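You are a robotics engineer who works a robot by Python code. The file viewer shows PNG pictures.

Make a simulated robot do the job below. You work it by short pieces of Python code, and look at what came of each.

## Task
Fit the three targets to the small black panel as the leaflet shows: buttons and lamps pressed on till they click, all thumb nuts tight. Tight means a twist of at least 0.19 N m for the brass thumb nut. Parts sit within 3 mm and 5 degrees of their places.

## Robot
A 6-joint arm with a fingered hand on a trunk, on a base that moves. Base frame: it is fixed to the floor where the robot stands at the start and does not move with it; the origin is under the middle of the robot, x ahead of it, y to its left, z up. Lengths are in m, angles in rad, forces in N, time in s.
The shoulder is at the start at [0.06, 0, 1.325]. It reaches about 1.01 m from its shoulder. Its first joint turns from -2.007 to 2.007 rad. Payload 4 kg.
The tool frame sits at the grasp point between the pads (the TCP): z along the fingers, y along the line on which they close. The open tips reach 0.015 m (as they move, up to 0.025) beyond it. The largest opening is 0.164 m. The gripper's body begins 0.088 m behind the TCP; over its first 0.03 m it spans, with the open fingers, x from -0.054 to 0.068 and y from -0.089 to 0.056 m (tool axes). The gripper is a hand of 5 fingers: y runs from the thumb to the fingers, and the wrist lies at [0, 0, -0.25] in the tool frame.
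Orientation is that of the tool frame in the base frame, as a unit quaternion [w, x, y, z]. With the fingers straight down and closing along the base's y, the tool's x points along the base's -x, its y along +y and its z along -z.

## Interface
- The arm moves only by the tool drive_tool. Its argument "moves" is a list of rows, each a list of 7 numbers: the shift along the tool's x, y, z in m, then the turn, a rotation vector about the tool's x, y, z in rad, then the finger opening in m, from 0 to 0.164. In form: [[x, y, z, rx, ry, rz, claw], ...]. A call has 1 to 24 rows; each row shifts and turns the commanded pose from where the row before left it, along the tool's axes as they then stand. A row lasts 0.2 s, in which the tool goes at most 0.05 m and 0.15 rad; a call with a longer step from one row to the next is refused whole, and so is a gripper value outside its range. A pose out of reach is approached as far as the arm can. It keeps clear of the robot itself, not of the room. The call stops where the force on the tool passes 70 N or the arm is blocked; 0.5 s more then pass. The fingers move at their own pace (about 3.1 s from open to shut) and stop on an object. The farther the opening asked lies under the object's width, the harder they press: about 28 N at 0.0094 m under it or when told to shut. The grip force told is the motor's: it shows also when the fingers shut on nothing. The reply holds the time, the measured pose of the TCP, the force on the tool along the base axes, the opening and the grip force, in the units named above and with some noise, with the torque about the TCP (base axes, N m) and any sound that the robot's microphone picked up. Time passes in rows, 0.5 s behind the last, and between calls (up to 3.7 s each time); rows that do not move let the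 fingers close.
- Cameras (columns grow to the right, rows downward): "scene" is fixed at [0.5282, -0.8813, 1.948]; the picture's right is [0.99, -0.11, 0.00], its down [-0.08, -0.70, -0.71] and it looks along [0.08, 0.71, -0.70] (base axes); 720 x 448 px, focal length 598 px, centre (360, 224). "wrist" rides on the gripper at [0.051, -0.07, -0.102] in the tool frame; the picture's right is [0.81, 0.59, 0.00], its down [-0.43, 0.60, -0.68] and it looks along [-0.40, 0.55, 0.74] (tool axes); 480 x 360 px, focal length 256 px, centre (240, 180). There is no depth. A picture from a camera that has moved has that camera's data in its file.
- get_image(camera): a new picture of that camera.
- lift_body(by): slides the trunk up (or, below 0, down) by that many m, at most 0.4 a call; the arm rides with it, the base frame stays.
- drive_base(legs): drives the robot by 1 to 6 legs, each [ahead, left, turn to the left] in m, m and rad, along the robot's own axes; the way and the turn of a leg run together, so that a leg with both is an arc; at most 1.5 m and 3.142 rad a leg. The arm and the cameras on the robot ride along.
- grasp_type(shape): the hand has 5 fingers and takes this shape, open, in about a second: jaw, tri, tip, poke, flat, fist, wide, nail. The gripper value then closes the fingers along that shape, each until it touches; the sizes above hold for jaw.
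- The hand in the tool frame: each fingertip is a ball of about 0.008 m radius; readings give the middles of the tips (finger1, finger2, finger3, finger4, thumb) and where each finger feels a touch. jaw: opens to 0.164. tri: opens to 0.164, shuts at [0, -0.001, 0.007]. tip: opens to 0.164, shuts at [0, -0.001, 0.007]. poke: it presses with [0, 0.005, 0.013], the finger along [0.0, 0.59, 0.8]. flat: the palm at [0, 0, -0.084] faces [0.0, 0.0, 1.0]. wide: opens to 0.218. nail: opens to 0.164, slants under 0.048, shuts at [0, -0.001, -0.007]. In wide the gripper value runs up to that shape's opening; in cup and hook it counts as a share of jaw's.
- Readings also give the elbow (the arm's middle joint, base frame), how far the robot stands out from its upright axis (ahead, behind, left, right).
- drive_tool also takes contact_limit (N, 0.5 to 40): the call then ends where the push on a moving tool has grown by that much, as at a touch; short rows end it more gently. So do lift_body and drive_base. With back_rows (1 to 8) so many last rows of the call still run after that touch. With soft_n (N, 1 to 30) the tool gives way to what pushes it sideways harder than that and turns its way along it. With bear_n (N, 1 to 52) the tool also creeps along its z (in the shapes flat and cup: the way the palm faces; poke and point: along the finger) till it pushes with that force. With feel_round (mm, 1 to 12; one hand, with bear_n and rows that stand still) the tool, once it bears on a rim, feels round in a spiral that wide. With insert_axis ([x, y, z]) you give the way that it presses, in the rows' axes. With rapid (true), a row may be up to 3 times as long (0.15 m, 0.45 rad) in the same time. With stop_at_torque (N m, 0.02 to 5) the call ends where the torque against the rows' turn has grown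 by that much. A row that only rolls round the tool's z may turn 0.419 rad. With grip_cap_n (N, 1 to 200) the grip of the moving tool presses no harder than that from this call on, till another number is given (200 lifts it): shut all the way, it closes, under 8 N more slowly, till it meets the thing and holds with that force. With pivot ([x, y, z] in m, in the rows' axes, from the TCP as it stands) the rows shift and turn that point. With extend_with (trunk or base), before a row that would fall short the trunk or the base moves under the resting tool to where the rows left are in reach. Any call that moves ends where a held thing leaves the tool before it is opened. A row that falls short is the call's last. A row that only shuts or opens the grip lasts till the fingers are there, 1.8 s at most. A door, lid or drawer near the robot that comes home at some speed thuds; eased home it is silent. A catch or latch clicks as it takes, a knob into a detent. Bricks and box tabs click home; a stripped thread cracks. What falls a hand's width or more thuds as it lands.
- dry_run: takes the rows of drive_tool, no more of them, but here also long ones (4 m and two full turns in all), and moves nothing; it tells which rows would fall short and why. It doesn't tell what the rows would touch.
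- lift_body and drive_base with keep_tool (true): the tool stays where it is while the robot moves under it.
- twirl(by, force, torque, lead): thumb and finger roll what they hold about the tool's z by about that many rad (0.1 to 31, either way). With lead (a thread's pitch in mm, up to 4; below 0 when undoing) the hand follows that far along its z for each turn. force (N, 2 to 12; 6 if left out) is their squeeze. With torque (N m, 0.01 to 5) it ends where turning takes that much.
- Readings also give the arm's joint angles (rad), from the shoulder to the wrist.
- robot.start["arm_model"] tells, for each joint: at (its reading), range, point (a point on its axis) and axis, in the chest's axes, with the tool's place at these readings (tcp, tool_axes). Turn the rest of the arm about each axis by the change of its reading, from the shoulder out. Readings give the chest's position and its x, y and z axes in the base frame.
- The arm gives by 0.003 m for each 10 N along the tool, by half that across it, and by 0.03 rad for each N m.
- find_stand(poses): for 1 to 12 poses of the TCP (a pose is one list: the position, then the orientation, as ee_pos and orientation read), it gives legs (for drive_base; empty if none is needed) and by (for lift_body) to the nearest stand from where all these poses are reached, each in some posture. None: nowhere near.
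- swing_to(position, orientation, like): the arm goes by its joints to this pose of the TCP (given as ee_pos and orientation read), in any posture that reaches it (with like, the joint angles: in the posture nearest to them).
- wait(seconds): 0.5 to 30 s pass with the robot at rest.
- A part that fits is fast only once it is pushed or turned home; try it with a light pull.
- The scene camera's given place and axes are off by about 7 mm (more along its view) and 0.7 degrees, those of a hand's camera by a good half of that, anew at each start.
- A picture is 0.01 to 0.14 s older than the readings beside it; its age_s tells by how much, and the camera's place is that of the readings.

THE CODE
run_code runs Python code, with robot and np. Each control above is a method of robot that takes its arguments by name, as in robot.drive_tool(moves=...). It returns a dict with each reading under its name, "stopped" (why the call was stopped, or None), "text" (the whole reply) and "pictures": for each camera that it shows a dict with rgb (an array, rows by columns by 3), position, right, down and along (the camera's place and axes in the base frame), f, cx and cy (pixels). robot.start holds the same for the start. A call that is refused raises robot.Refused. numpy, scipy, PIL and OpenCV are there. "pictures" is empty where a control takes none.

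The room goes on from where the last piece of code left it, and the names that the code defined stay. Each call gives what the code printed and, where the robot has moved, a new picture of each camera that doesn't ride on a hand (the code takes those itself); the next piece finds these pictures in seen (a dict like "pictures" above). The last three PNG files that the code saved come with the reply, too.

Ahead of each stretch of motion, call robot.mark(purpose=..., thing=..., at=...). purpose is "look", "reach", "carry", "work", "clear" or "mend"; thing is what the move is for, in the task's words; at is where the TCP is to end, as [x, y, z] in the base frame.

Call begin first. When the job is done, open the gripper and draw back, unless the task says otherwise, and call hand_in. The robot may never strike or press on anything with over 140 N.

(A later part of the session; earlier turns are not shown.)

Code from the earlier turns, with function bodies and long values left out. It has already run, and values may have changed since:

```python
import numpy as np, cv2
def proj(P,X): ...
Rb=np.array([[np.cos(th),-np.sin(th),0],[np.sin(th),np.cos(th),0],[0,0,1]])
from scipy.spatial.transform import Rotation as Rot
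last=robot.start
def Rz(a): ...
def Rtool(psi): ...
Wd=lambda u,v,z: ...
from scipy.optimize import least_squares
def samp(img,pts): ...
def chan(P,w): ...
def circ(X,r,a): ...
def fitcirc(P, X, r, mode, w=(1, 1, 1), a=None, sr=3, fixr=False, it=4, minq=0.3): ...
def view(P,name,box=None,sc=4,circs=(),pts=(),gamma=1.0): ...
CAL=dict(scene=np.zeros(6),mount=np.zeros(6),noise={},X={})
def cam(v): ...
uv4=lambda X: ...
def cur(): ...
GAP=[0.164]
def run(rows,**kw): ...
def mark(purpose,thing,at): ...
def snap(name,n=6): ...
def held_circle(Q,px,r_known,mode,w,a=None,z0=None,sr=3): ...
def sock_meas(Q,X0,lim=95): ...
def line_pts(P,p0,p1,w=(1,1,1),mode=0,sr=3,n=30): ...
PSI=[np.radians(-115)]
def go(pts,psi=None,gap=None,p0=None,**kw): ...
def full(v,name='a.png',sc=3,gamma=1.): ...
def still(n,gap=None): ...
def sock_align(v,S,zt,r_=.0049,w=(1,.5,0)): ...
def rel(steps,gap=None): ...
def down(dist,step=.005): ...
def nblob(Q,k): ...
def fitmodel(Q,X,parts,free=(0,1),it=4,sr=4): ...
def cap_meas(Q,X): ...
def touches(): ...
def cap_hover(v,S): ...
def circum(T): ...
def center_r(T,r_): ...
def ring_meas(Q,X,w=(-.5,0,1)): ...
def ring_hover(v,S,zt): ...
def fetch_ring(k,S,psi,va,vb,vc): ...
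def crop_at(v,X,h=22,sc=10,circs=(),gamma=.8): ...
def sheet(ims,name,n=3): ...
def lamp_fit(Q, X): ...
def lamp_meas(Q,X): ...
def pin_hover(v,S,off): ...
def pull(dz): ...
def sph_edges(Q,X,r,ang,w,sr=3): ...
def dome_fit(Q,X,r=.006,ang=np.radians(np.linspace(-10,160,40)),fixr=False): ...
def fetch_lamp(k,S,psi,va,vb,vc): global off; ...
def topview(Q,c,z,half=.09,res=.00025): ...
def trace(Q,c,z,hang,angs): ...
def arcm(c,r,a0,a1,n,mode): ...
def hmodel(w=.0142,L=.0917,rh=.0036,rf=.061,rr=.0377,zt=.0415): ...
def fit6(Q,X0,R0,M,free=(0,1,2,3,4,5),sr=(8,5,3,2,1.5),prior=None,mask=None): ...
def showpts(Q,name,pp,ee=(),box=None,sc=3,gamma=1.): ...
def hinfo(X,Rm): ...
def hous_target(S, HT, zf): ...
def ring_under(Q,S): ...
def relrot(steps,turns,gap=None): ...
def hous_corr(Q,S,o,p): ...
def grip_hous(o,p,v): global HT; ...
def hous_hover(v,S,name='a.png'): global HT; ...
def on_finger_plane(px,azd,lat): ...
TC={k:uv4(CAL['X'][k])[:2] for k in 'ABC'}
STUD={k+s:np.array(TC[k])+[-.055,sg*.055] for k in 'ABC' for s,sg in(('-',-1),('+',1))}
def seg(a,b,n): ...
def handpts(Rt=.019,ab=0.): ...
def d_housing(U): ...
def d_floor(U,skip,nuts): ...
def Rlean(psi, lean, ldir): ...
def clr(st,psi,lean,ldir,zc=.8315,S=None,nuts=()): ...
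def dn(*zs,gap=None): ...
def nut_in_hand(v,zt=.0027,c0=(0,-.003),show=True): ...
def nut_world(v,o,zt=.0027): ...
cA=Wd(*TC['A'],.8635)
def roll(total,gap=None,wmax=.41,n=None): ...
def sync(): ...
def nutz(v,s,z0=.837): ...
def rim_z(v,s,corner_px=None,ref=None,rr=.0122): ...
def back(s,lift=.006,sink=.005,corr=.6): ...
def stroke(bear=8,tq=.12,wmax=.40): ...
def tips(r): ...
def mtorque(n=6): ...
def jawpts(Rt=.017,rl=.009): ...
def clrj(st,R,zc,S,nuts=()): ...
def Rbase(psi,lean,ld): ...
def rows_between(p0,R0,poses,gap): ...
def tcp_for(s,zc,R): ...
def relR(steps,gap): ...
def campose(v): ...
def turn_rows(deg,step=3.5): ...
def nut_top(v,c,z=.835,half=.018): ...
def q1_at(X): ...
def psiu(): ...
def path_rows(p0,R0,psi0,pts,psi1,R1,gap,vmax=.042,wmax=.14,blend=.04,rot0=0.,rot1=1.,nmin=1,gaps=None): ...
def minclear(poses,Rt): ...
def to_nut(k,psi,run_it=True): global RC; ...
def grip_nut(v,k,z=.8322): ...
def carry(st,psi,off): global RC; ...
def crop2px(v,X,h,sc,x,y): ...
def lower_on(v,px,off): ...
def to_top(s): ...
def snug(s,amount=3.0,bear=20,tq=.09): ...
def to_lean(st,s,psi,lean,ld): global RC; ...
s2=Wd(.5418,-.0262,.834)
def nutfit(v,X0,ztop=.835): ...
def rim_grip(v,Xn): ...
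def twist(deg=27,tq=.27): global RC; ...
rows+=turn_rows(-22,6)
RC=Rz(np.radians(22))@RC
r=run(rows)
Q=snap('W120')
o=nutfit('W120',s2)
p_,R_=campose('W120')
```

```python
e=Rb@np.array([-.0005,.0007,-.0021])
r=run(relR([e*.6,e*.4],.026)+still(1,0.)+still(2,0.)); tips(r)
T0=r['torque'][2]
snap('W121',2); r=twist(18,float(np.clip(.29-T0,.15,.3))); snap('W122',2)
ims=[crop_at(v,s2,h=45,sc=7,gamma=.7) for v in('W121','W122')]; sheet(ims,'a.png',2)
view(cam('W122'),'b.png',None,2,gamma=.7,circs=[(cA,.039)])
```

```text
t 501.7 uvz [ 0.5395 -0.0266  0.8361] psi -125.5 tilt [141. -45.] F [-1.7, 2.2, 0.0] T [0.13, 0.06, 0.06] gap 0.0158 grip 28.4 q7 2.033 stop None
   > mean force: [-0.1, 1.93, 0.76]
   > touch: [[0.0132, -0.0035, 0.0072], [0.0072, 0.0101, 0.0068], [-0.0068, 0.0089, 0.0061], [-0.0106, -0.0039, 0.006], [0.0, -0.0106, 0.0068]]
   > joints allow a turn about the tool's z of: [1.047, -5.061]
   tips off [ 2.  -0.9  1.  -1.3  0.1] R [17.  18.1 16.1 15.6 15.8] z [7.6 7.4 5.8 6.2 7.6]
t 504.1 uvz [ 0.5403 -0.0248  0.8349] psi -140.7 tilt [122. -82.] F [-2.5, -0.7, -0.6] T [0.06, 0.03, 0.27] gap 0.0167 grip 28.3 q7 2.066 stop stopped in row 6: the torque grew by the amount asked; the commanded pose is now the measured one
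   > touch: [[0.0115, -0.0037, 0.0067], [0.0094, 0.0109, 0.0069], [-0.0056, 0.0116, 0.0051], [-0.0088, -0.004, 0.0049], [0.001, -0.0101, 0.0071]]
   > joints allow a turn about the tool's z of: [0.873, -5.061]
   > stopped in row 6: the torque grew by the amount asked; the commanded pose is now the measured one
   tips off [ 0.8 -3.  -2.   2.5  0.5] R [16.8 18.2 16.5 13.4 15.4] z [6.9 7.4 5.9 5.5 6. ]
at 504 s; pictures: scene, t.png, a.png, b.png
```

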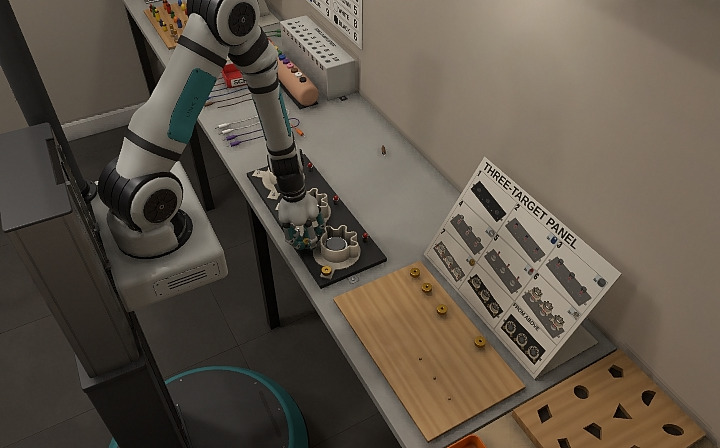

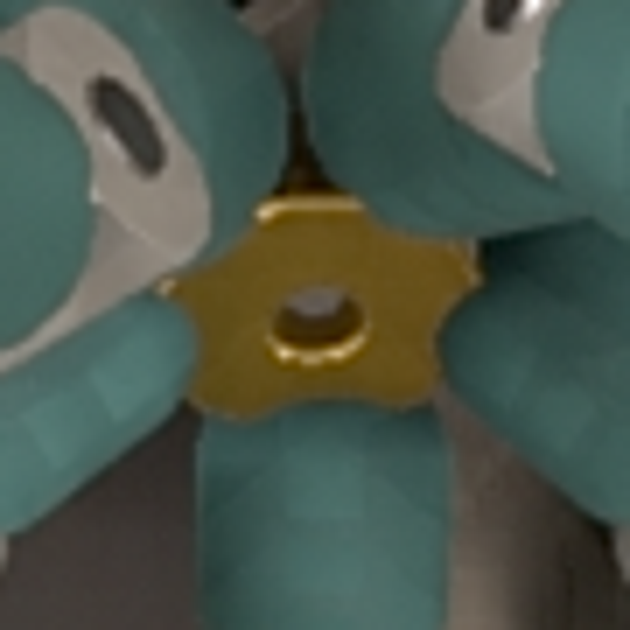

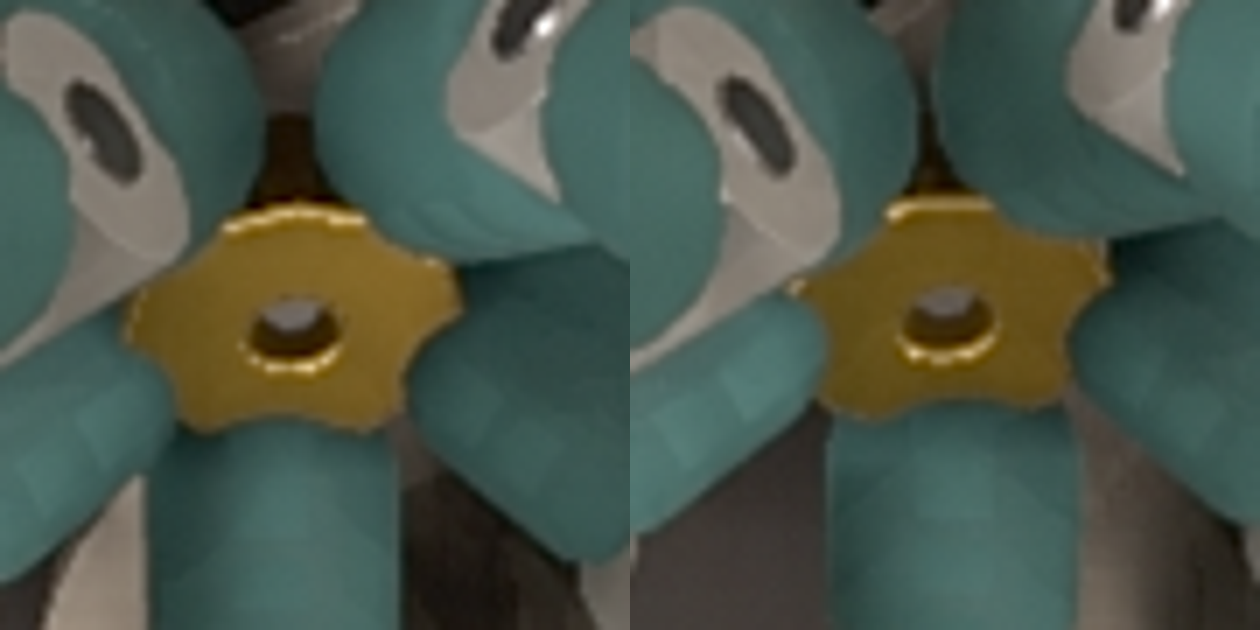

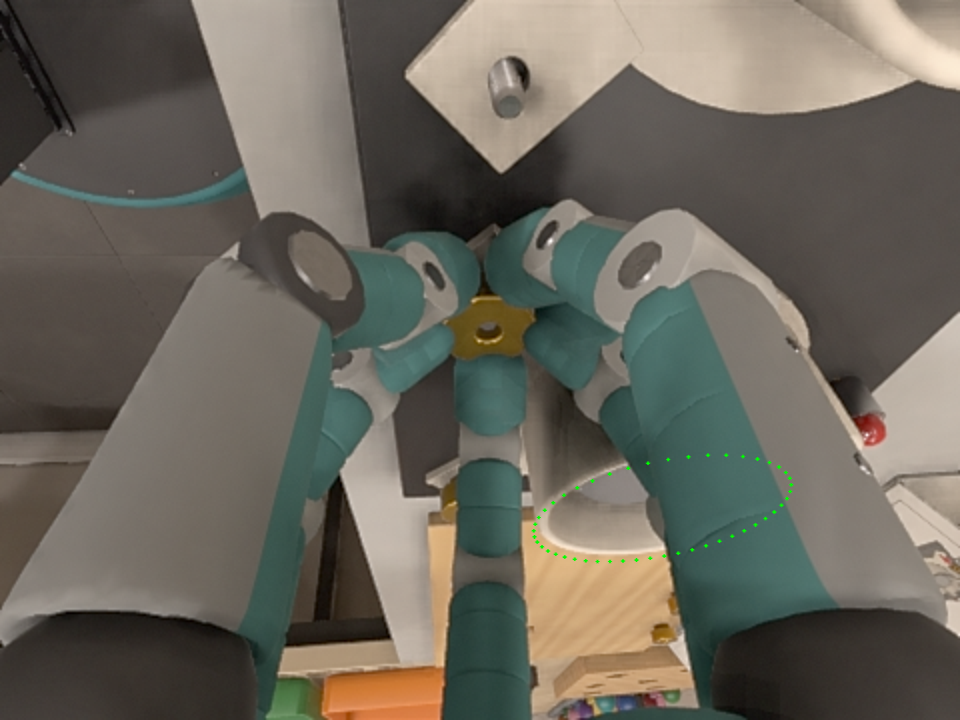

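```python
r=to_nut('n3',-40); tips(r); print(r['joint angles'])
Q=snap('W123'); Q=cam('W123'); X=CAL['X']['n3']
o=fitcirc(Q,X,.0033,-1,sr=4); print(uv4(o['X']),uv4(X),o['r'],o['rms'],o['n'])
view(Q,'a.png',None,2,circs=[(o['X'],.012),(o['X'],.0033)],gamma=.8)
```

```text
19 rows; clearance 2.0 q7 end -1.11398966079442
t 505.5 uvz [ 0.5407 -0.0249  0.8351] psi -141.2 tilt [124. -86.] F [-0.9, 0.0, 0.5] T [0.02, -0.03, 0.02] gap 0.0293 grip 0.1 q7 2.079 stop None
   > mean force: [-1.86, -0.45, 0.47]
   > touch: [-, [0.0328, 0.0419, -0.0183], -, -, -]
   > joints allow a turn about the tool's z of: [0.873, -5.061]
t 509.7 uvz [ 0.7315 -0.2433  0.8381] psi -40.6 tilt [ 2. -2.] F [0.0, -0.1, 0.8] T [0.0, 0.0, 0.01] gap 0.0396 grip 0.1 q7 -1.108 stop None
   > joints allow a turn about the tool's z of: [4.014, -1.92]
   tips off [-0.4 -0.6 -0.8  1.5 -0.3] R [27.6 28.5 28.3 27.3 27.5] z [6.8 7.  5.6 7.8 7.1]
[0.216, 0.901, 0.0, 1.663, 0.0, 0.578, -1.108]
[ 0.7342 -0.2409  0.8288] [ 0.7324 -0.2415  0.8288] 0.003251574191044134 0.10208756078426061 72
at 510 s; pictures: scene, a.png
```

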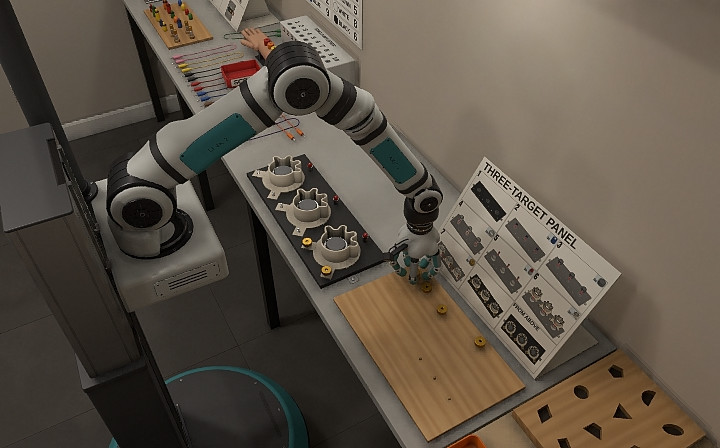

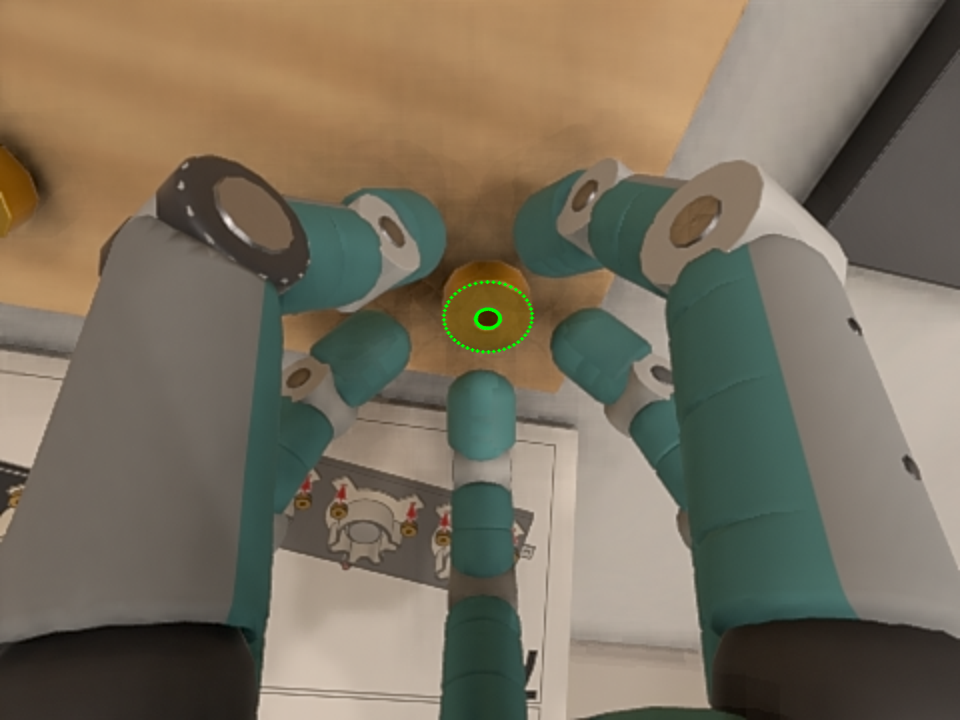

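```python
r=grip_nut('W123','n3')
T1=touches()
snap('W124',3); o1=nut_in_hand('W124',zt=.003,c0=(0,0)); print(o1['X'],o1['r'],o1['rms'],o1['n'])
def touch_centre(T):
    o=least_squares(lambda c:np.linalg.norm(T[:,:2]-c[:2],axis=1)-c[2],[0,0,.012]); return o.x
def inhand(v):
    o1=nut_in_hand(v,zt=.003,c0=(0,0)); T=touches(); a=np.array([-.59,.81]); l=np.array([.81,.59]); c=o1['X'][:2]
    if len(T)>=4:
        t=touch_centre(T)[:2]; print('cam',(c*1e3).round(1),'touch',(t*1e3).round(1))
        return l*(c@l*.8+t@l*.2)+a*(c@a+t@a)/2
    return c
if r['finger_gap']>.015 and len(T1)>=4:
    off=inhand('W124'); s3=carry('B-',96,off)
    Q=snap('W125'); Q=cam('W125'); off=inhand('W125'); print(off)
    cB=Wd(*TC['B'],.8635)
    view(Q,'a.png',None,2,circs=[(s3,.002),(s3-[0,0,.0127],.003),(cB,.039)],gamma=.8)
    crop_at('W125',s3,h=22,sc=16,circs=[(s3,.002),(s3-[0,0,.0127],.003,(255,0,0))])
```

```text
corr [ 3.7  2.2 -6. ] fit 0.10208756078426061 72
t 511.7 uvz [ 0.734  -0.243   0.8326] psi -40.6 tilt [ 2. -2.] F [-0.3, -0.1, -0.4] T [-0.03, 0.03, -0.02] gap 0.0196 grip 9.9 q7 -1.105 stop None
   > mean force: [0.03, 0.02, 0.14]
   > touch: [[0.0117, -0.003, 0.0072], [0.0075, 0.0093, 0.007], [-0.0078, 0.0099, 0.0069], [-0.0106, -0.0038, 0.0084], [-0.0002, -0.0115, 0.0077]]
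   > joints allow a turn about the tool's z of: [4.014, -1.92]
   tips off [-0.2  0.5  0.6  0.  -0.4] R [17.3 18.  17.1 17.  15.8] z [5.5 5.6 6.  7.  6.3]
[-0.00057262 -0.00056535  0.003     ] 0.003123400311872899 0.11534238041185789 72
cam [-0.6 -0.6] touch [0.1 0.5]
19 rows; clearance 21.9 q7 end -2.8731904259117904
t 516.4 uvz [0.5419 0.0302 0.8801] psi 95.8 tilt [ 1. -3.] F [0.0, -0.1, -1.7] T [0.01, -0.03, 0.02] gap 0.0195 grip 10.0 q7 -2.866 stop None
   > touch: [[0.0114, -0.0015, 0.0066], [0.007, 0.0088, 0.0077], [-0.0078, 0.01, 0.0073], [-0.0114, -0.0044, 0.0086], [-0.0014, -0.0118, 0.0076]]
   > joints allow a turn about the tool's z of: [5.76, -0.175]
   tips off [ 0.1 -0.7 -0.8  0.3 -0.4] R [16.7 17.2 19.  16.7 15.8] z [6.5 7.8 5.6 6.9 6.3]
cam [-0.2 -0.6] touch [-0.6  0.1]
[-0.00044571 -0.00026306]
at 516 s; pictures: scene, a.png, t.png
```

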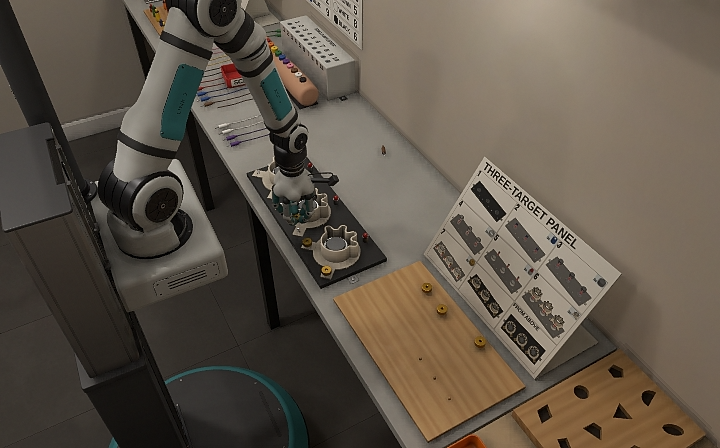

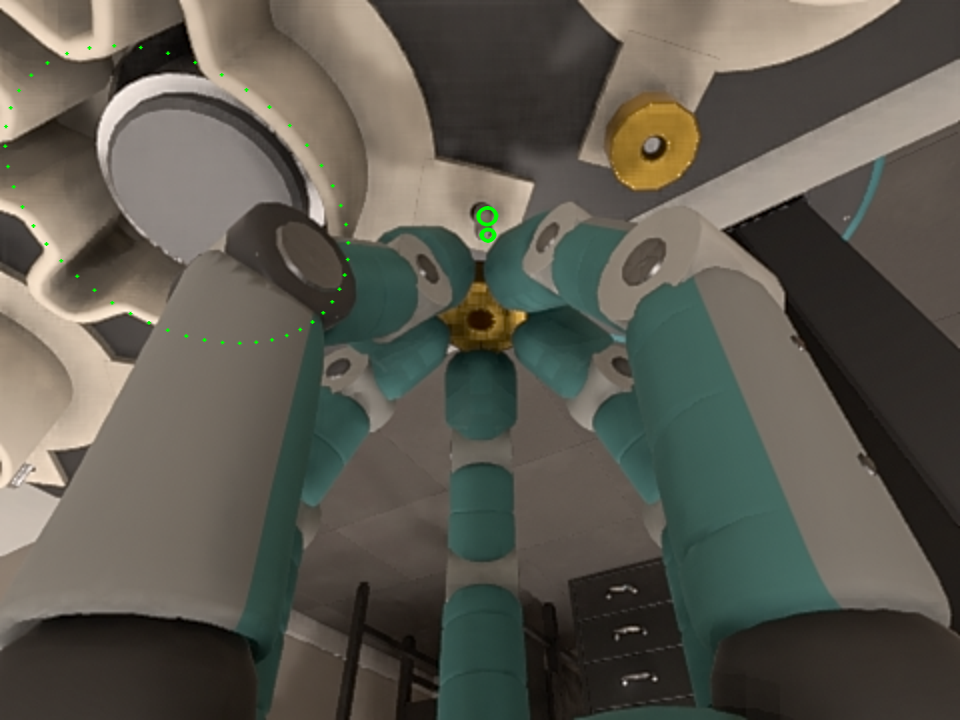

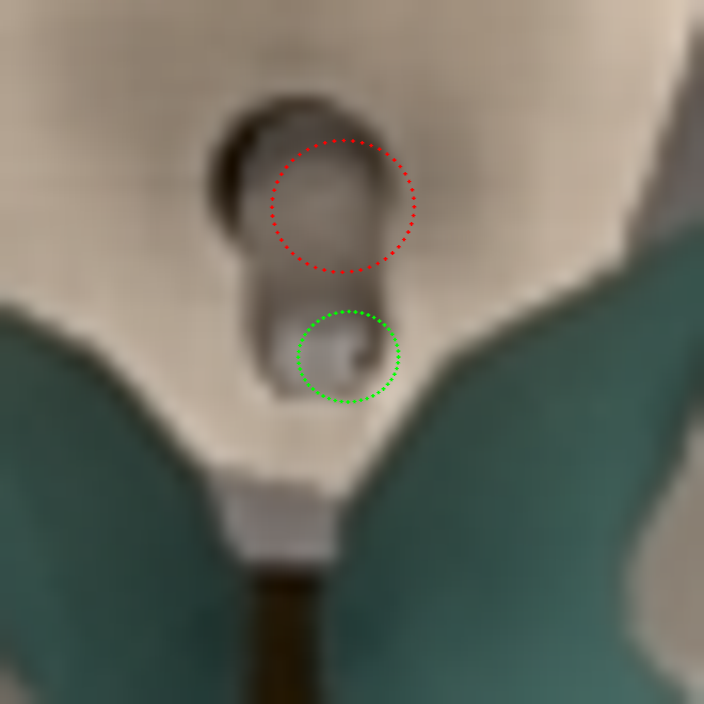

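```python
px=crop2px('W125',s3,22,16,318,355)
r=lower_on('W125',px,off)
Q=snap('W126',3); Q=cam('W126')
crop_at('W126',s3,h=45,sc=8,circs=[(s3,.002)])
print('stud in readings',uv4(cur()[0]+Rtool(PSI[0])@np.r_[off,0]),STUD['B-'])
```

```text
stud [0.542  0.0291 0.834 ] corr mm [ 0.2 -1.6  0. ]
t 519.8 uvz [0.5423 0.0295 0.8432] psi 95.9 tilt [-1. -2.] F [-1.2, 0.7, 1.3] T [0.03, 0.0, -0.02] gap 0.0206 grip 7.7 q7 -2.875 stop stopped in row 14: the force on the tool changed by as much as was asked; the commanded pose now lies on the row's line, as far along as the tool got
   > touch: [[0.0115, -0.0019, 0.0083], [0.0074, 0.0096, 0.0085], [-0.0072, 0.0109, 0.0081], [-0.0115, -0.0022, 0.0085], [-0.0008, -0.0122, 0.008]]
   > joints allow a turn about the tool's z of: [5.76, -0.175]
   > stopped in row 14: the force on the tool changed by as much as was asked; the commanded pose now lies on the row's line, as far along as the tool got
   tips off [ 0.8 -0.7 -0.9  0.3 -0.4] R [17.4 17.2 18.3 16.7 15.8] z [5.9 7.8 5.8 6.9 6.3]
stud in readings [0.5425 0.03   0.8432] [0.5413 0.0281]
at 520 s; pictures: scene, t.png
```

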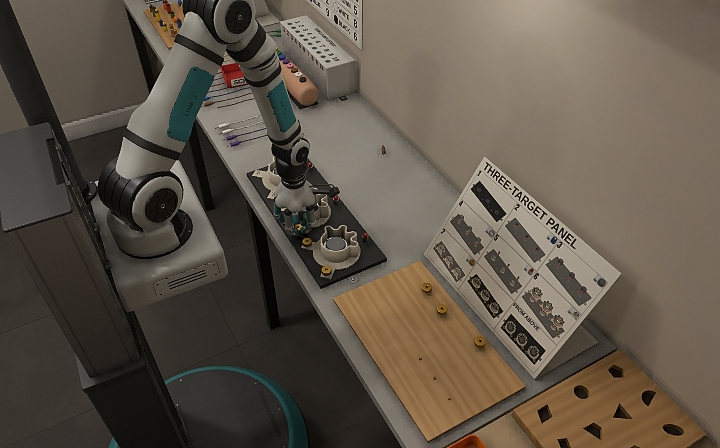

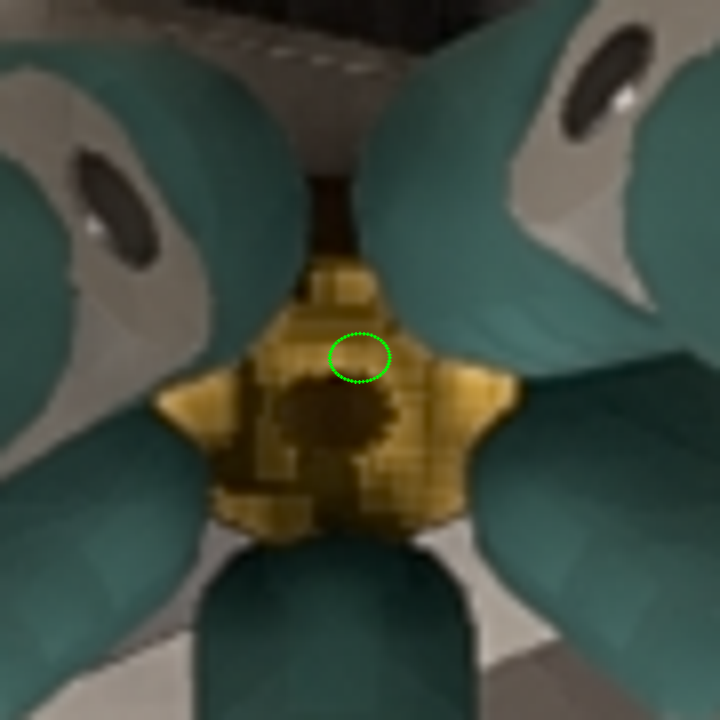

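```python
def to_top(s,g=.0045):
    p=cur()[0]; mark('work','thumb nut',np.r_[s[:2],.8485])
    c=np.r_[(s-p)[:2],0]; h=.8565-p[2]
    rows=still(1,.025)+rel([[0,0,h*.3],c*.5+[0,0,h*.42],c*.5+[0,0,h*.28]],gap=.025)+still(1,g)+rel([[0,0,-.0035],[0,0,-.0025]],gap=g)
    r=run(rows,grip_cap_n=200); tips(r); return r
s3=Wd(.5415,.0288,.834)
to_top(s3)
r=stroke(bear=9,tq=.16)
for i in range(2):
    if r['stopped']: break
    back(s3); r=stroke(bear=9,tq=.16)
snap('W127',3); view(cam('W127'),'a.png',None,2,gamma=.7,circs=[(cB,.039)])
```

```text
t 522.6 uvz [0.5435 0.03   0.8529] psi 95.9 tilt [ 1. -3.] F [0.0, -0.9, -0.1] T [0.04, -0.06, 0.01] gap 0.005 grip 0.1 q7 -2.868 stop None
   > joints allow a turn about the tool's z of: [5.76, -0.175]
   tips off [-0.3  1.  -0.4  0.4  0.6] R [12.  12.5 12.3 12.1 11.6] z [7.2 7.4 7.3 8.1 6.8]
t 527.5 uvz [0.5424 0.0297 0.8522] psi 129.9 tilt [-1. -4.] F [-2.1, -0.8, 10.6] T [-0.06, 0.0, 0.02] gap 0.0051 grip 0.2 q7 2.82 stop None
   > touch: [[0.009, -0.0026, 0.0129], [0.0062, 0.0077, 0.0127], -, [-0.0101, -0.0051, 0.0136], -]
   > joints allow a turn about the tool's z of: [0.175, -5.76]
   tips off [-0.2 -0.6 -0.4  0.4  0.6] R [11.6 10.9 11.1 12.1 11.6] z [7.2 7.4 7.4 8.1 6.8]
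t 531.5 uvz [0.5409 0.0293 0.8517] psi 92.8 tilt [-2. -3.] F [-1.5, 0.4, 5.1] T [0.03, -0.03, 0.01] gap 0.0048 grip 0.2 q7 -2.817 stop None
   > touch: [-, -, -, [-0.0089, -0.0037, 0.0126], -]
   > joints allow a turn about the tool's z of: [5.76, -0.175]
t 536.2 uvz [0.5426 0.0293 0.8494] psi 130.3 tilt [6. 1.] F [0.6, 0.3, 8.6] T [0.03, -0.02, 0.02] gap 0.0048 grip 0.0 q7 2.824 stop None
   > joints allow a turn about the tool's z of: [0.175, -5.76]
   tips off [-0.6 -0.4 -0.2  0.1  0.1] R [11.1 11.7 12.2 11.8 11.9] z [6.1 7.2 8.3 7.1 7.1]
t 540.4 uvz [0.5402 0.0288 0.8514] psi 93.4 tilt [3. 1.] F [1.2, -1.3, 9.0] T [-0.03, 0.01, 0.0] gap 0.0048 grip 0.0 q7 -2.829 stop None
   > touch: [[0.0092, -0.0024, 0.013], [0.0058, 0.0068, 0.0128], -, -, -]
   > joints allow a turn about the tool's z of: [5.76, -0.175]
t 545.3 uvz [0.5427 0.0296 0.8497] psi 129.8 tilt [ 2. -0.] F [1.5, -0.2, 8.0] T [-0.01, -0.03, 0.03] gap 0.0045 grip 0.0 q7 2.827 stop None
   > touch: [[0.0081, -0.0034, 0.0119], -, -, -, -]
   > joints allow a turn about the tool's z of: [0.175, -5.76]
   tips off [ 0.1  0.4 -0.3  0.   0.1] R [10.8 10.3 13.4 10.3 11.9] z [7.3 6.8 8.5 7.1 7.1]
at 545 s; pictures: scene, a.png
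```

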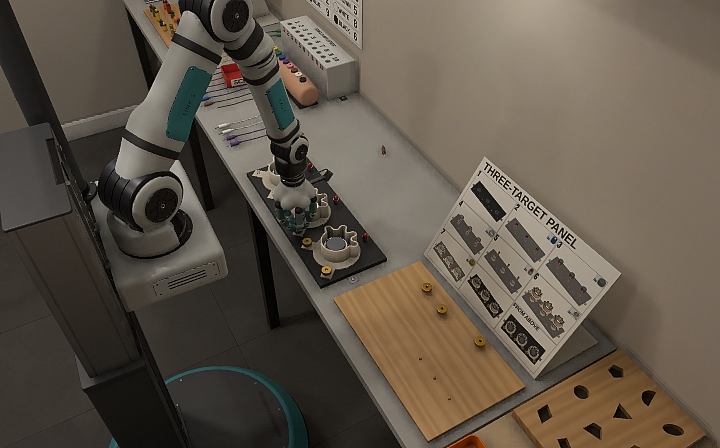

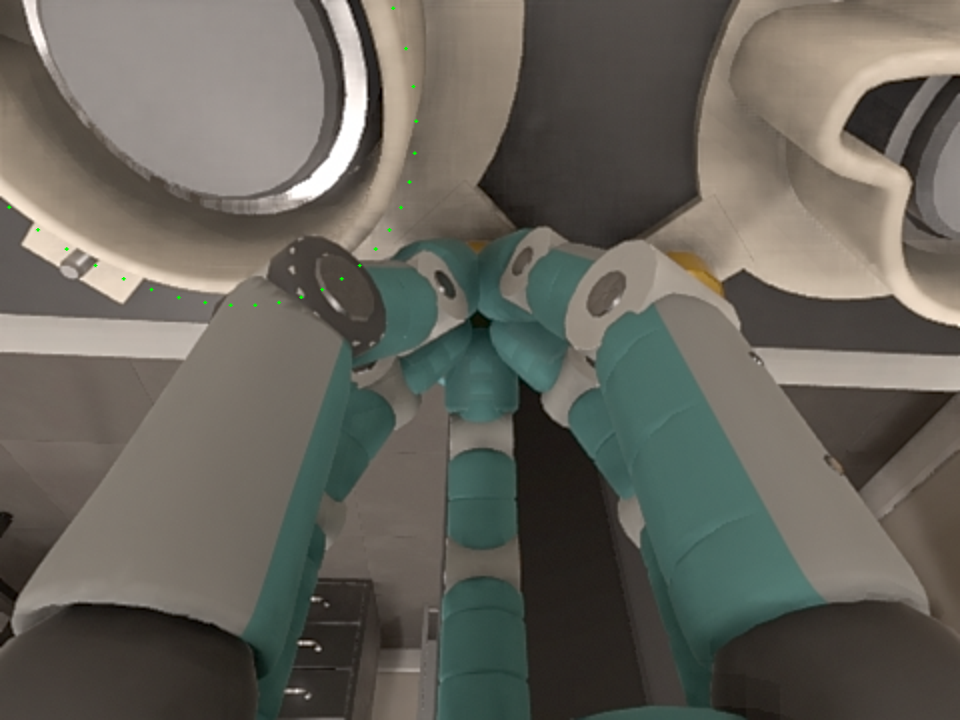

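```python
back(s3,sink=.008); r=stroke(bear=20,tq=.08,wmax=.36); print(np.degrees(psiu()))
```

```text
t 549.5 uvz [0.5415 0.0275 0.8492] psi 93.5 tilt [5. 4.] F [0.1, -0.5, 14.1] T [-0.03, -0.03, -0.02] gap 0.005 grip 0.1 q7 -2.833 stop None
   > touch: [[0.0088, -0.0024, 0.0119], [0.0048, 0.0083, 0.0139], -, -, [0.0008, -0.0106, 0.0121]]
   > joints allow a turn about the tool's z of: [5.76, -0.175]
t 554.0 uvz [0.5429 0.0301 0.8488] psi -167.9 tilt [8. 1.] F [-0.4, 0.4, 1.7] T [0.02, -0.03, -0.01] gap 0.0036 grip 0.0 q7 1.759 stop stopped in row 14: the torque grew by the amount asked; the commanded pose is now the measured one
   > touch: [[0.0076, -0.0038, 0.0119], -, -, -, -]
   > joints allow a turn about the tool's z of: [1.222, -4.712]
   > stopped in row 14: the torque grew by the amount asked; the commanded pose is now the measured one
   tips off [-0.2  1.1  0.4  0.5  0.3] R [11.7 10.5 12.7 11.1 12.6] z [6.4 6.7 8.3 6.6 8.7]
-167.89324131429996
at 554 s; pictures: scene
```

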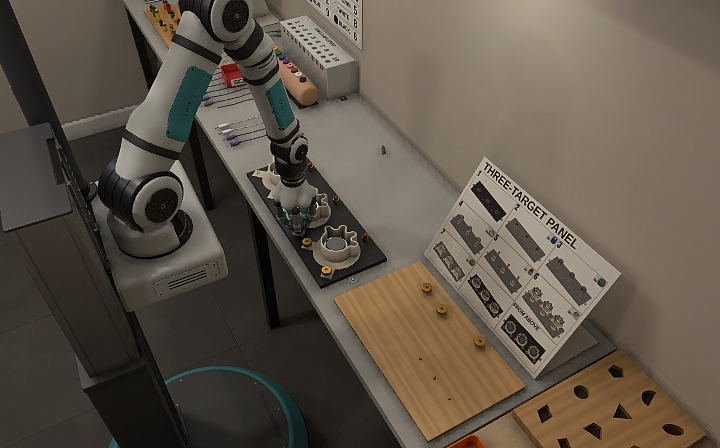

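```python
s3=Wd(.5418,.0288,.834)
def lean_look(st,s,psi,ld,name,cH):
    to_lean(st,s,psi,9,ld)
    Q=snap(name,4); Q=cam(name); view(Q,'a.png',None,2,gamma=.7,circs=[(cH,.039),(s+[0,0,.001],.012)])
    o=nutfit(name,s); print(uv4(o['X']),o['rms'],o['n'])
    crop_at(name,s,h=36,sc=10,circs=[(o['X'],.0122),(o['X'],.0035),(o['X']-[0,0,.002],.002,(255,0,0))],gamma=.7); return o
o=lean_look('B-',s3,-179,225,'W128',cB)
```

```text
t 555.9 uvz [0.542  0.0266 0.8554] psi -179.4 tilt [ 56. 140.] F [0.4, 0.2, 0.0] T [-0.02, 0.0, 0.05] gap 0.0267 grip 0.1 q7 0.977 stop None
   > joints allow a turn about the tool's z of: [2.269, -4.014]
   tips off [-0.  -0.2 -0.3  0.2  0.3] R [21.9 22.2 22.8 21.5 21.8] z [6.4 7.9 6.6 7.5 7. ]
[-0.351, 0.574, 0.0, 2.374, 0.906, 0.087, 0.977]
[0.5408 0.0286 0.835 ] 0.17465243881961207 38
at 556 s; pictures: scene, a.png, t.png
```

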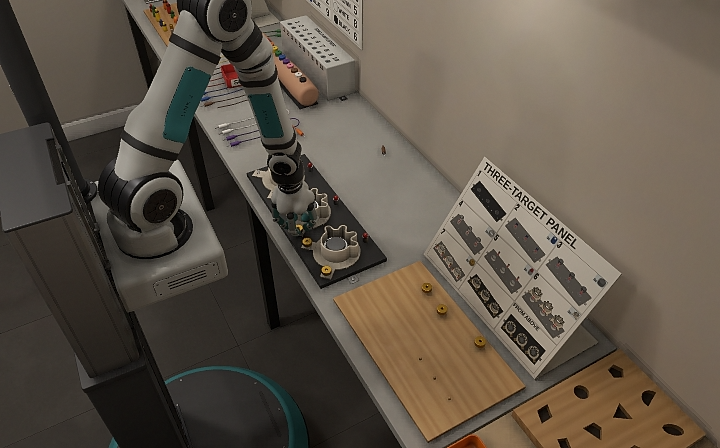

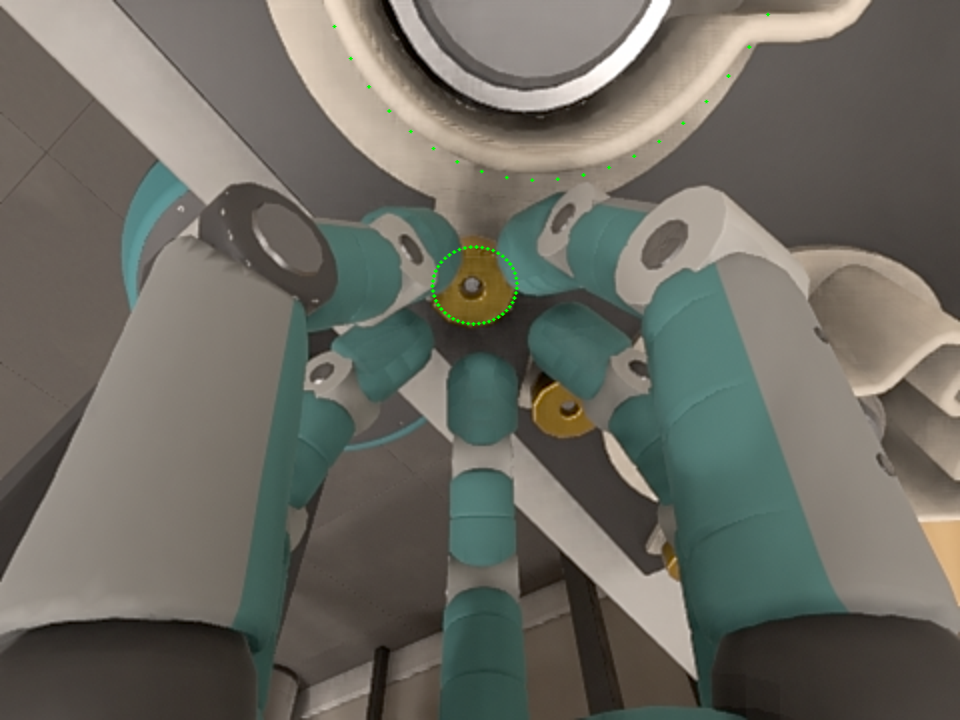

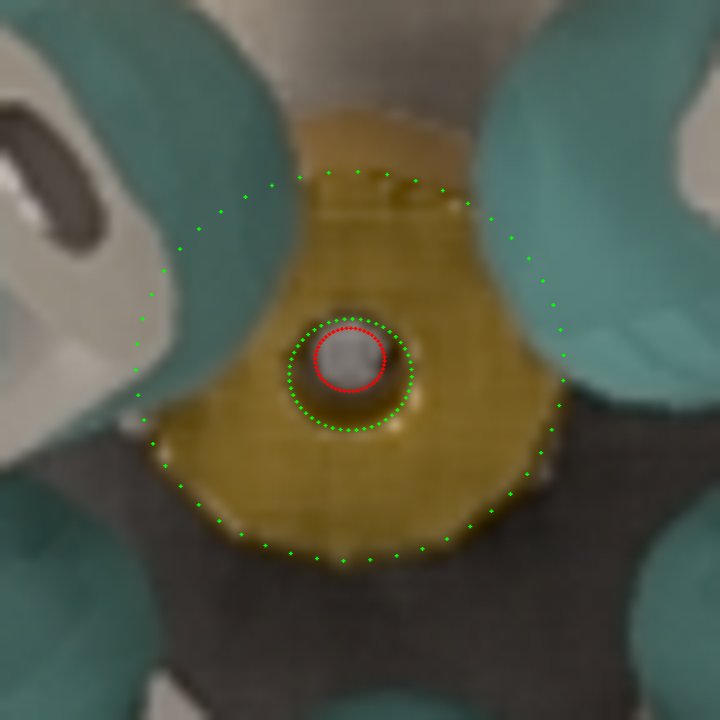

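```python
def rim_grip(v,Xn,zc=.8303):
    p_,R_=campose(v); tg=tcp_for(Xn,zc,R_); d=tg-p_; print('corr',(d@Rb*1e3).round(1)); dl=d*[1,1,0]*.85; dz=d*[0,0,1]
    r=run(relR([dl*.6+dz*.12,dl*.4+dz*.26,dz*.28,dz*.22,dz*.12],.028),contact_limit=8)
    if r['stopped']: return r
    ez=tg[2]-cur()[0][2]; pre=relR([[0,0,ez*.7]],.028) if abs(ez)>.001 else []
    r=run(pre+still(1,0.)+still(2,0.)); tips(r); return r
def tighten(v,o,s,cH,n1,n2,deg=25):
    r=rim_grip(v,o['X'])
    if r['stopped']: return r
    T0=r['torque'][2]; snap(n1,2); r=twist(deg,float(np.clip(.29-T0,.2,.3))); snap(n2,2)
    ims=[crop_at(x,s,h=45,sc=7,gamma=.7) for x in(n1,n2)]; sheet(ims,'a.png',2)
    view(cam(n2),'b.png',None,2,gamma=.7,circs=[(cH,.039)]); return r
r=tighten('W128',o,s3,cB,'W129','W130')
```

```text
corr [ -2.    1.7 -18.7]
t 557.4 uvz [0.5403 0.0279 0.8365] psi -179.4 tilt [ 55. 146.] F [-0.7, 0.0, 0.1] T [0.03, 0.0, 0.03] gap 0.0272 grip 0.0 q7 0.44 stop None
   > touch: [[0.0449, -0.0204, -0.0153], -, -, -, -]
   > joints allow a turn about the tool's z of: [2.793, -3.491]
t 558.7 uvz [0.5389 0.0305 0.8365] psi -179.4 tilt [ 53. 142.] F [-2.0, 2.0, 0.2] T [-0.06, 0.0, 0.01] gap 0.0178 grip 28.3 q7 0.442 stop None
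   > mean force: [-0.47, 0.34, 0.88]
   > touch: [[0.0119, -0.0039, 0.0059], [0.0075, 0.0112, 0.0064], [-0.008, 0.0082, 0.0067], [-0.0095, -0.0033, 0.0061], [0.0005, -0.0123, 0.0055]]
   > joints allow a turn about the tool's z of: [2.793, -3.491]
   tips off [-0.4  0.9  3.7 -0.2  0. ] R [16.5 17.1 15.5 14.5 16.8] z [6.5 5.8 5.2 5.3 6. ]
t 561.0 uvz [0.5399 0.0302 0.8357] psi 156.3 tilt [ 98. 107.] F [-2.4, 5.4, -1.1] T [-0.05, 0.02, 0.23] gap 0.0185 grip 28.2 q7 0.435 stop None
   > touch: [[0.0121, -0.0055, 0.0057], [0.0111, 0.0092, 0.0059], [-0.0047, 0.0097, 0.0056], [-0.0087, -0.0037, 0.0046], [0.0, -0.011, 0.0051]]
   > joints allow a turn about the tool's z of: [3.491, -2.269]
   tips off [-3.2 -4.1 -1.4 -1.7  0. ] R [17.9 17.9 15.4 13.3 16.8] z [6.6 6.3 5.4 4.2 6. ]
at 561 s; pictures: scene, t.png, a.png, b.png
```

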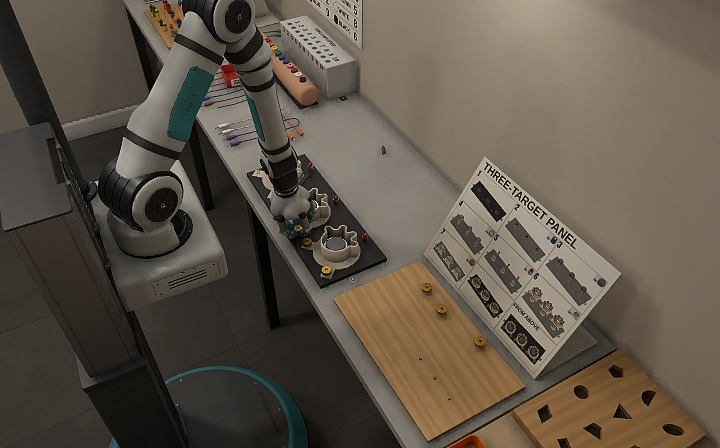

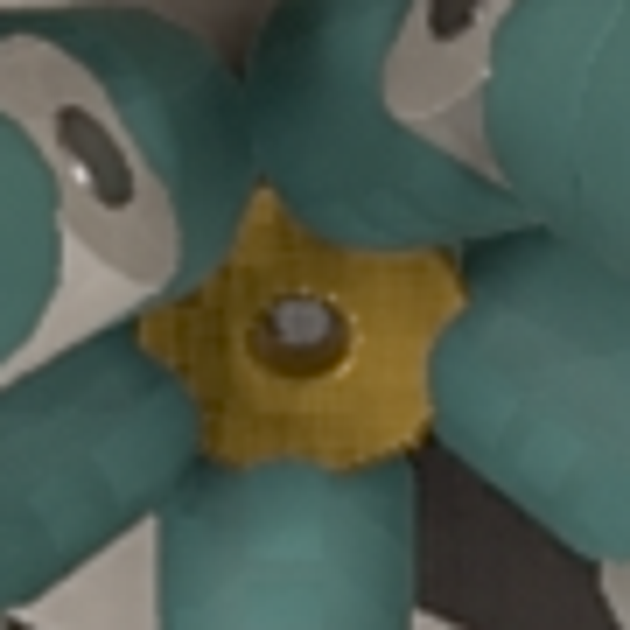

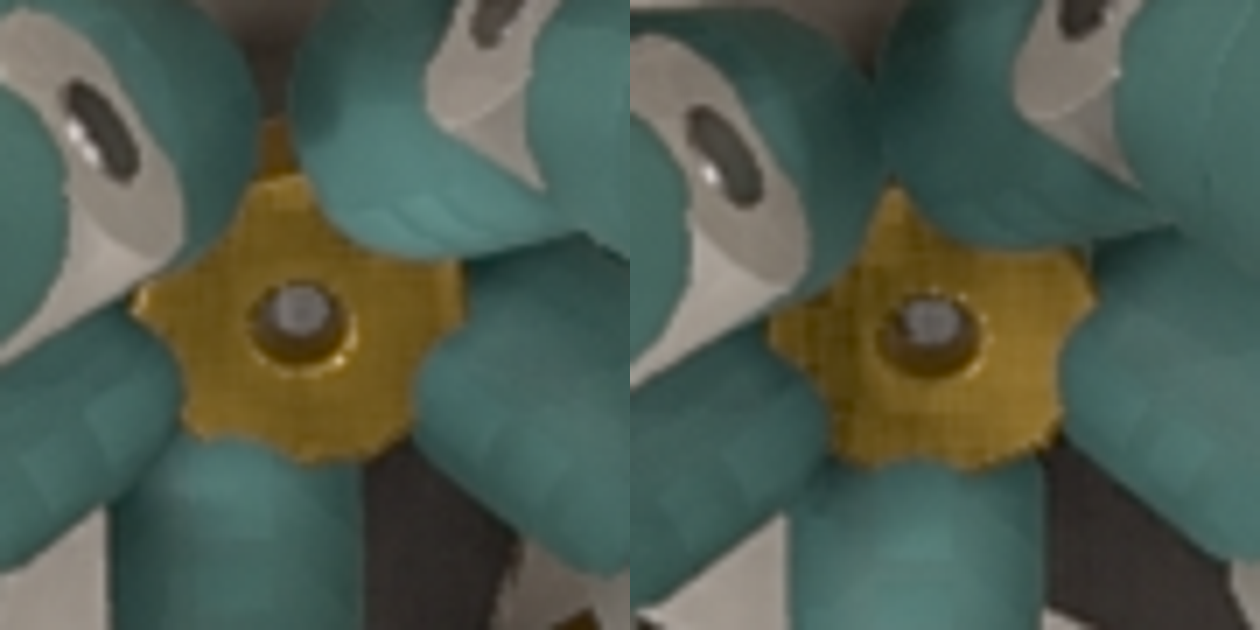

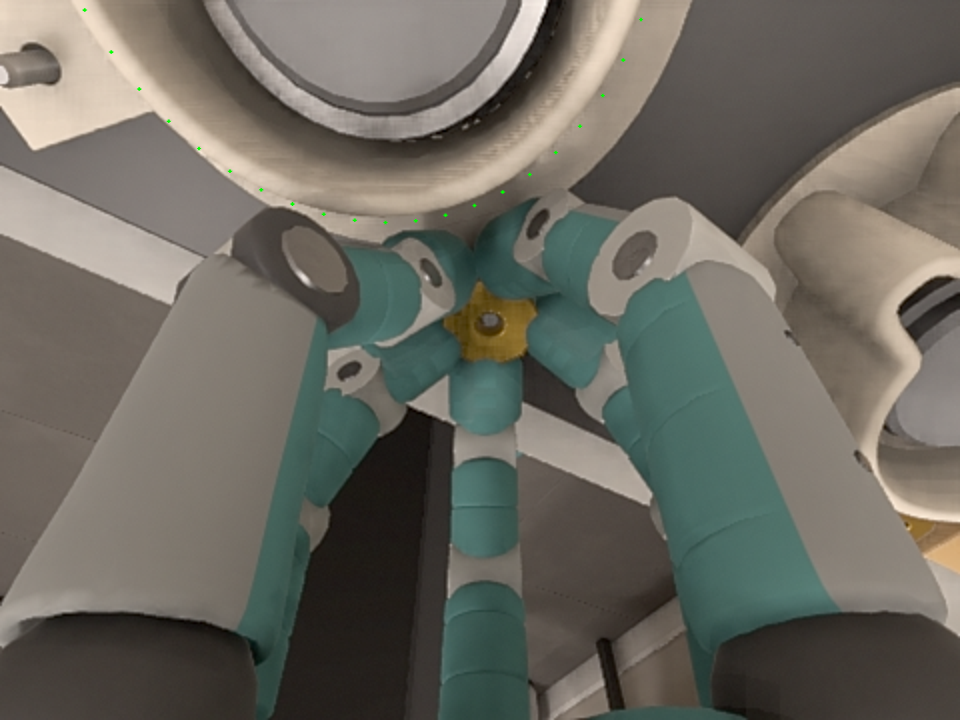

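```python
def regrip(s,back_deg,cH,n1,n2,deg=20,zc=.8303):
    global RC
    mark('work','thumb nut',tcp_for(s,zc,RC)); GAP[0]=.025
    rows=turn_rows(-4,4); RC=Rz(np.radians(4))@RC
    rows+=still(1,.025); rows+=turn_rows(-(back_deg-4),6); RC=Rz(np.radians(back_deg-4))@RC
    r=run(rows); Q=snap(n1,3); o=nutfit(n1,s); p_,R_=campose(n1); e=tcp_for(o['X'],zc,R_)-p_; print('err',(e@Rb*1e3).round(1))
    pre=relR([e*.7],.025) if np.abs(e).max()>.001 else []
    r=run(pre+still(1,0.)+still(2,0.)); tips(r); T0=r['torque'][2]
    r=twist(deg,float(np.clip(.29-T0,.2,.3))); snap(n2,2)
    ims=[crop_at(x,s,h=45,sc=7,gamma=.7) for x in(n1,n2)]; sheet(ims,'a.png',2)
    view(cam(n2),'b.png',None,2,gamma=.7,circs=[(cH,.039)]); return r
r=regrip(s3,22,cB,'W131','W132',deg=21)
```

```text
t 563.5 uvz [0.54   0.0287 0.8362] psi 177.6 tilt [ 69. 143.] F [-0.2, 0.3, 0.3] T [0.02, 0.01, -0.01] gap 0.0257 grip 0.1 q7 0.279 stop None
   > touch: [-, -, -, -, [0.002, -0.0117, 0.0048]]
   > joints allow a turn about the tool's z of: [2.793, -3.491]
err [ 0.6 -0.8 -0.2]
t 564.7 uvz [0.5387 0.0299 0.8361] psi 177.5 tilt [ 67. 142.] F [-1.5, 1.0, 0.4] T [-0.05, 0.01, 0.02] gap 0.0184 grip 21.0 q7 0.278 stop None
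   > mean force: [-0.18, 0.1, 0.75]
   > touch: [[0.0127, -0.0041, 0.006], [0.0095, 0.0098, 0.006], [-0.006, 0.0091, 0.0061], [-0.0088, -0.0034, 0.0063], [0.0012, -0.012, 0.006]]
   > joints allow a turn about the tool's z of: [2.793, -3.491]
   tips off [ 0.1  0.2 -1.5  1.1  0.5] R [18.9 17.1 15.3 13.5 16.9] z [6.8 6.1 6.1 5.7 6.3]
t 566.8 uvz [0.5386 0.0285 0.8352] psi 164.0 tilt [ 88. 124.] F [-4.1, 0.2, -0.3] T [-0.03, -0.03, 0.3] gap 0.019 grip 27.7 q7 0.232 stop stopped in row 6: the torque grew by the amount asked; the commanded pose is now the measured one
   > touch: [[0.014, -0.0061, 0.0058], [0.0096, 0.0096, 0.006], [-0.0051, 0.0089, 0.0059], [-0.0084, -0.0027, 0.0052], [0.0016, -0.0122, 0.0069]]
   > joints allow a turn about the tool's z of: [3.316, -3.665]
   > stopped in row 6: the torque grew by the amount asked; the commanded pose is now the measured one
   tips off [-1.  -1.6 -2.  -0.1  0.5] R [20.  18.2 14.9 12.8 16.9] z [7.1 5.9 4.9 5.1 6.3]
at 567 s; pictures: scene, t.png, a.png, b.png
```

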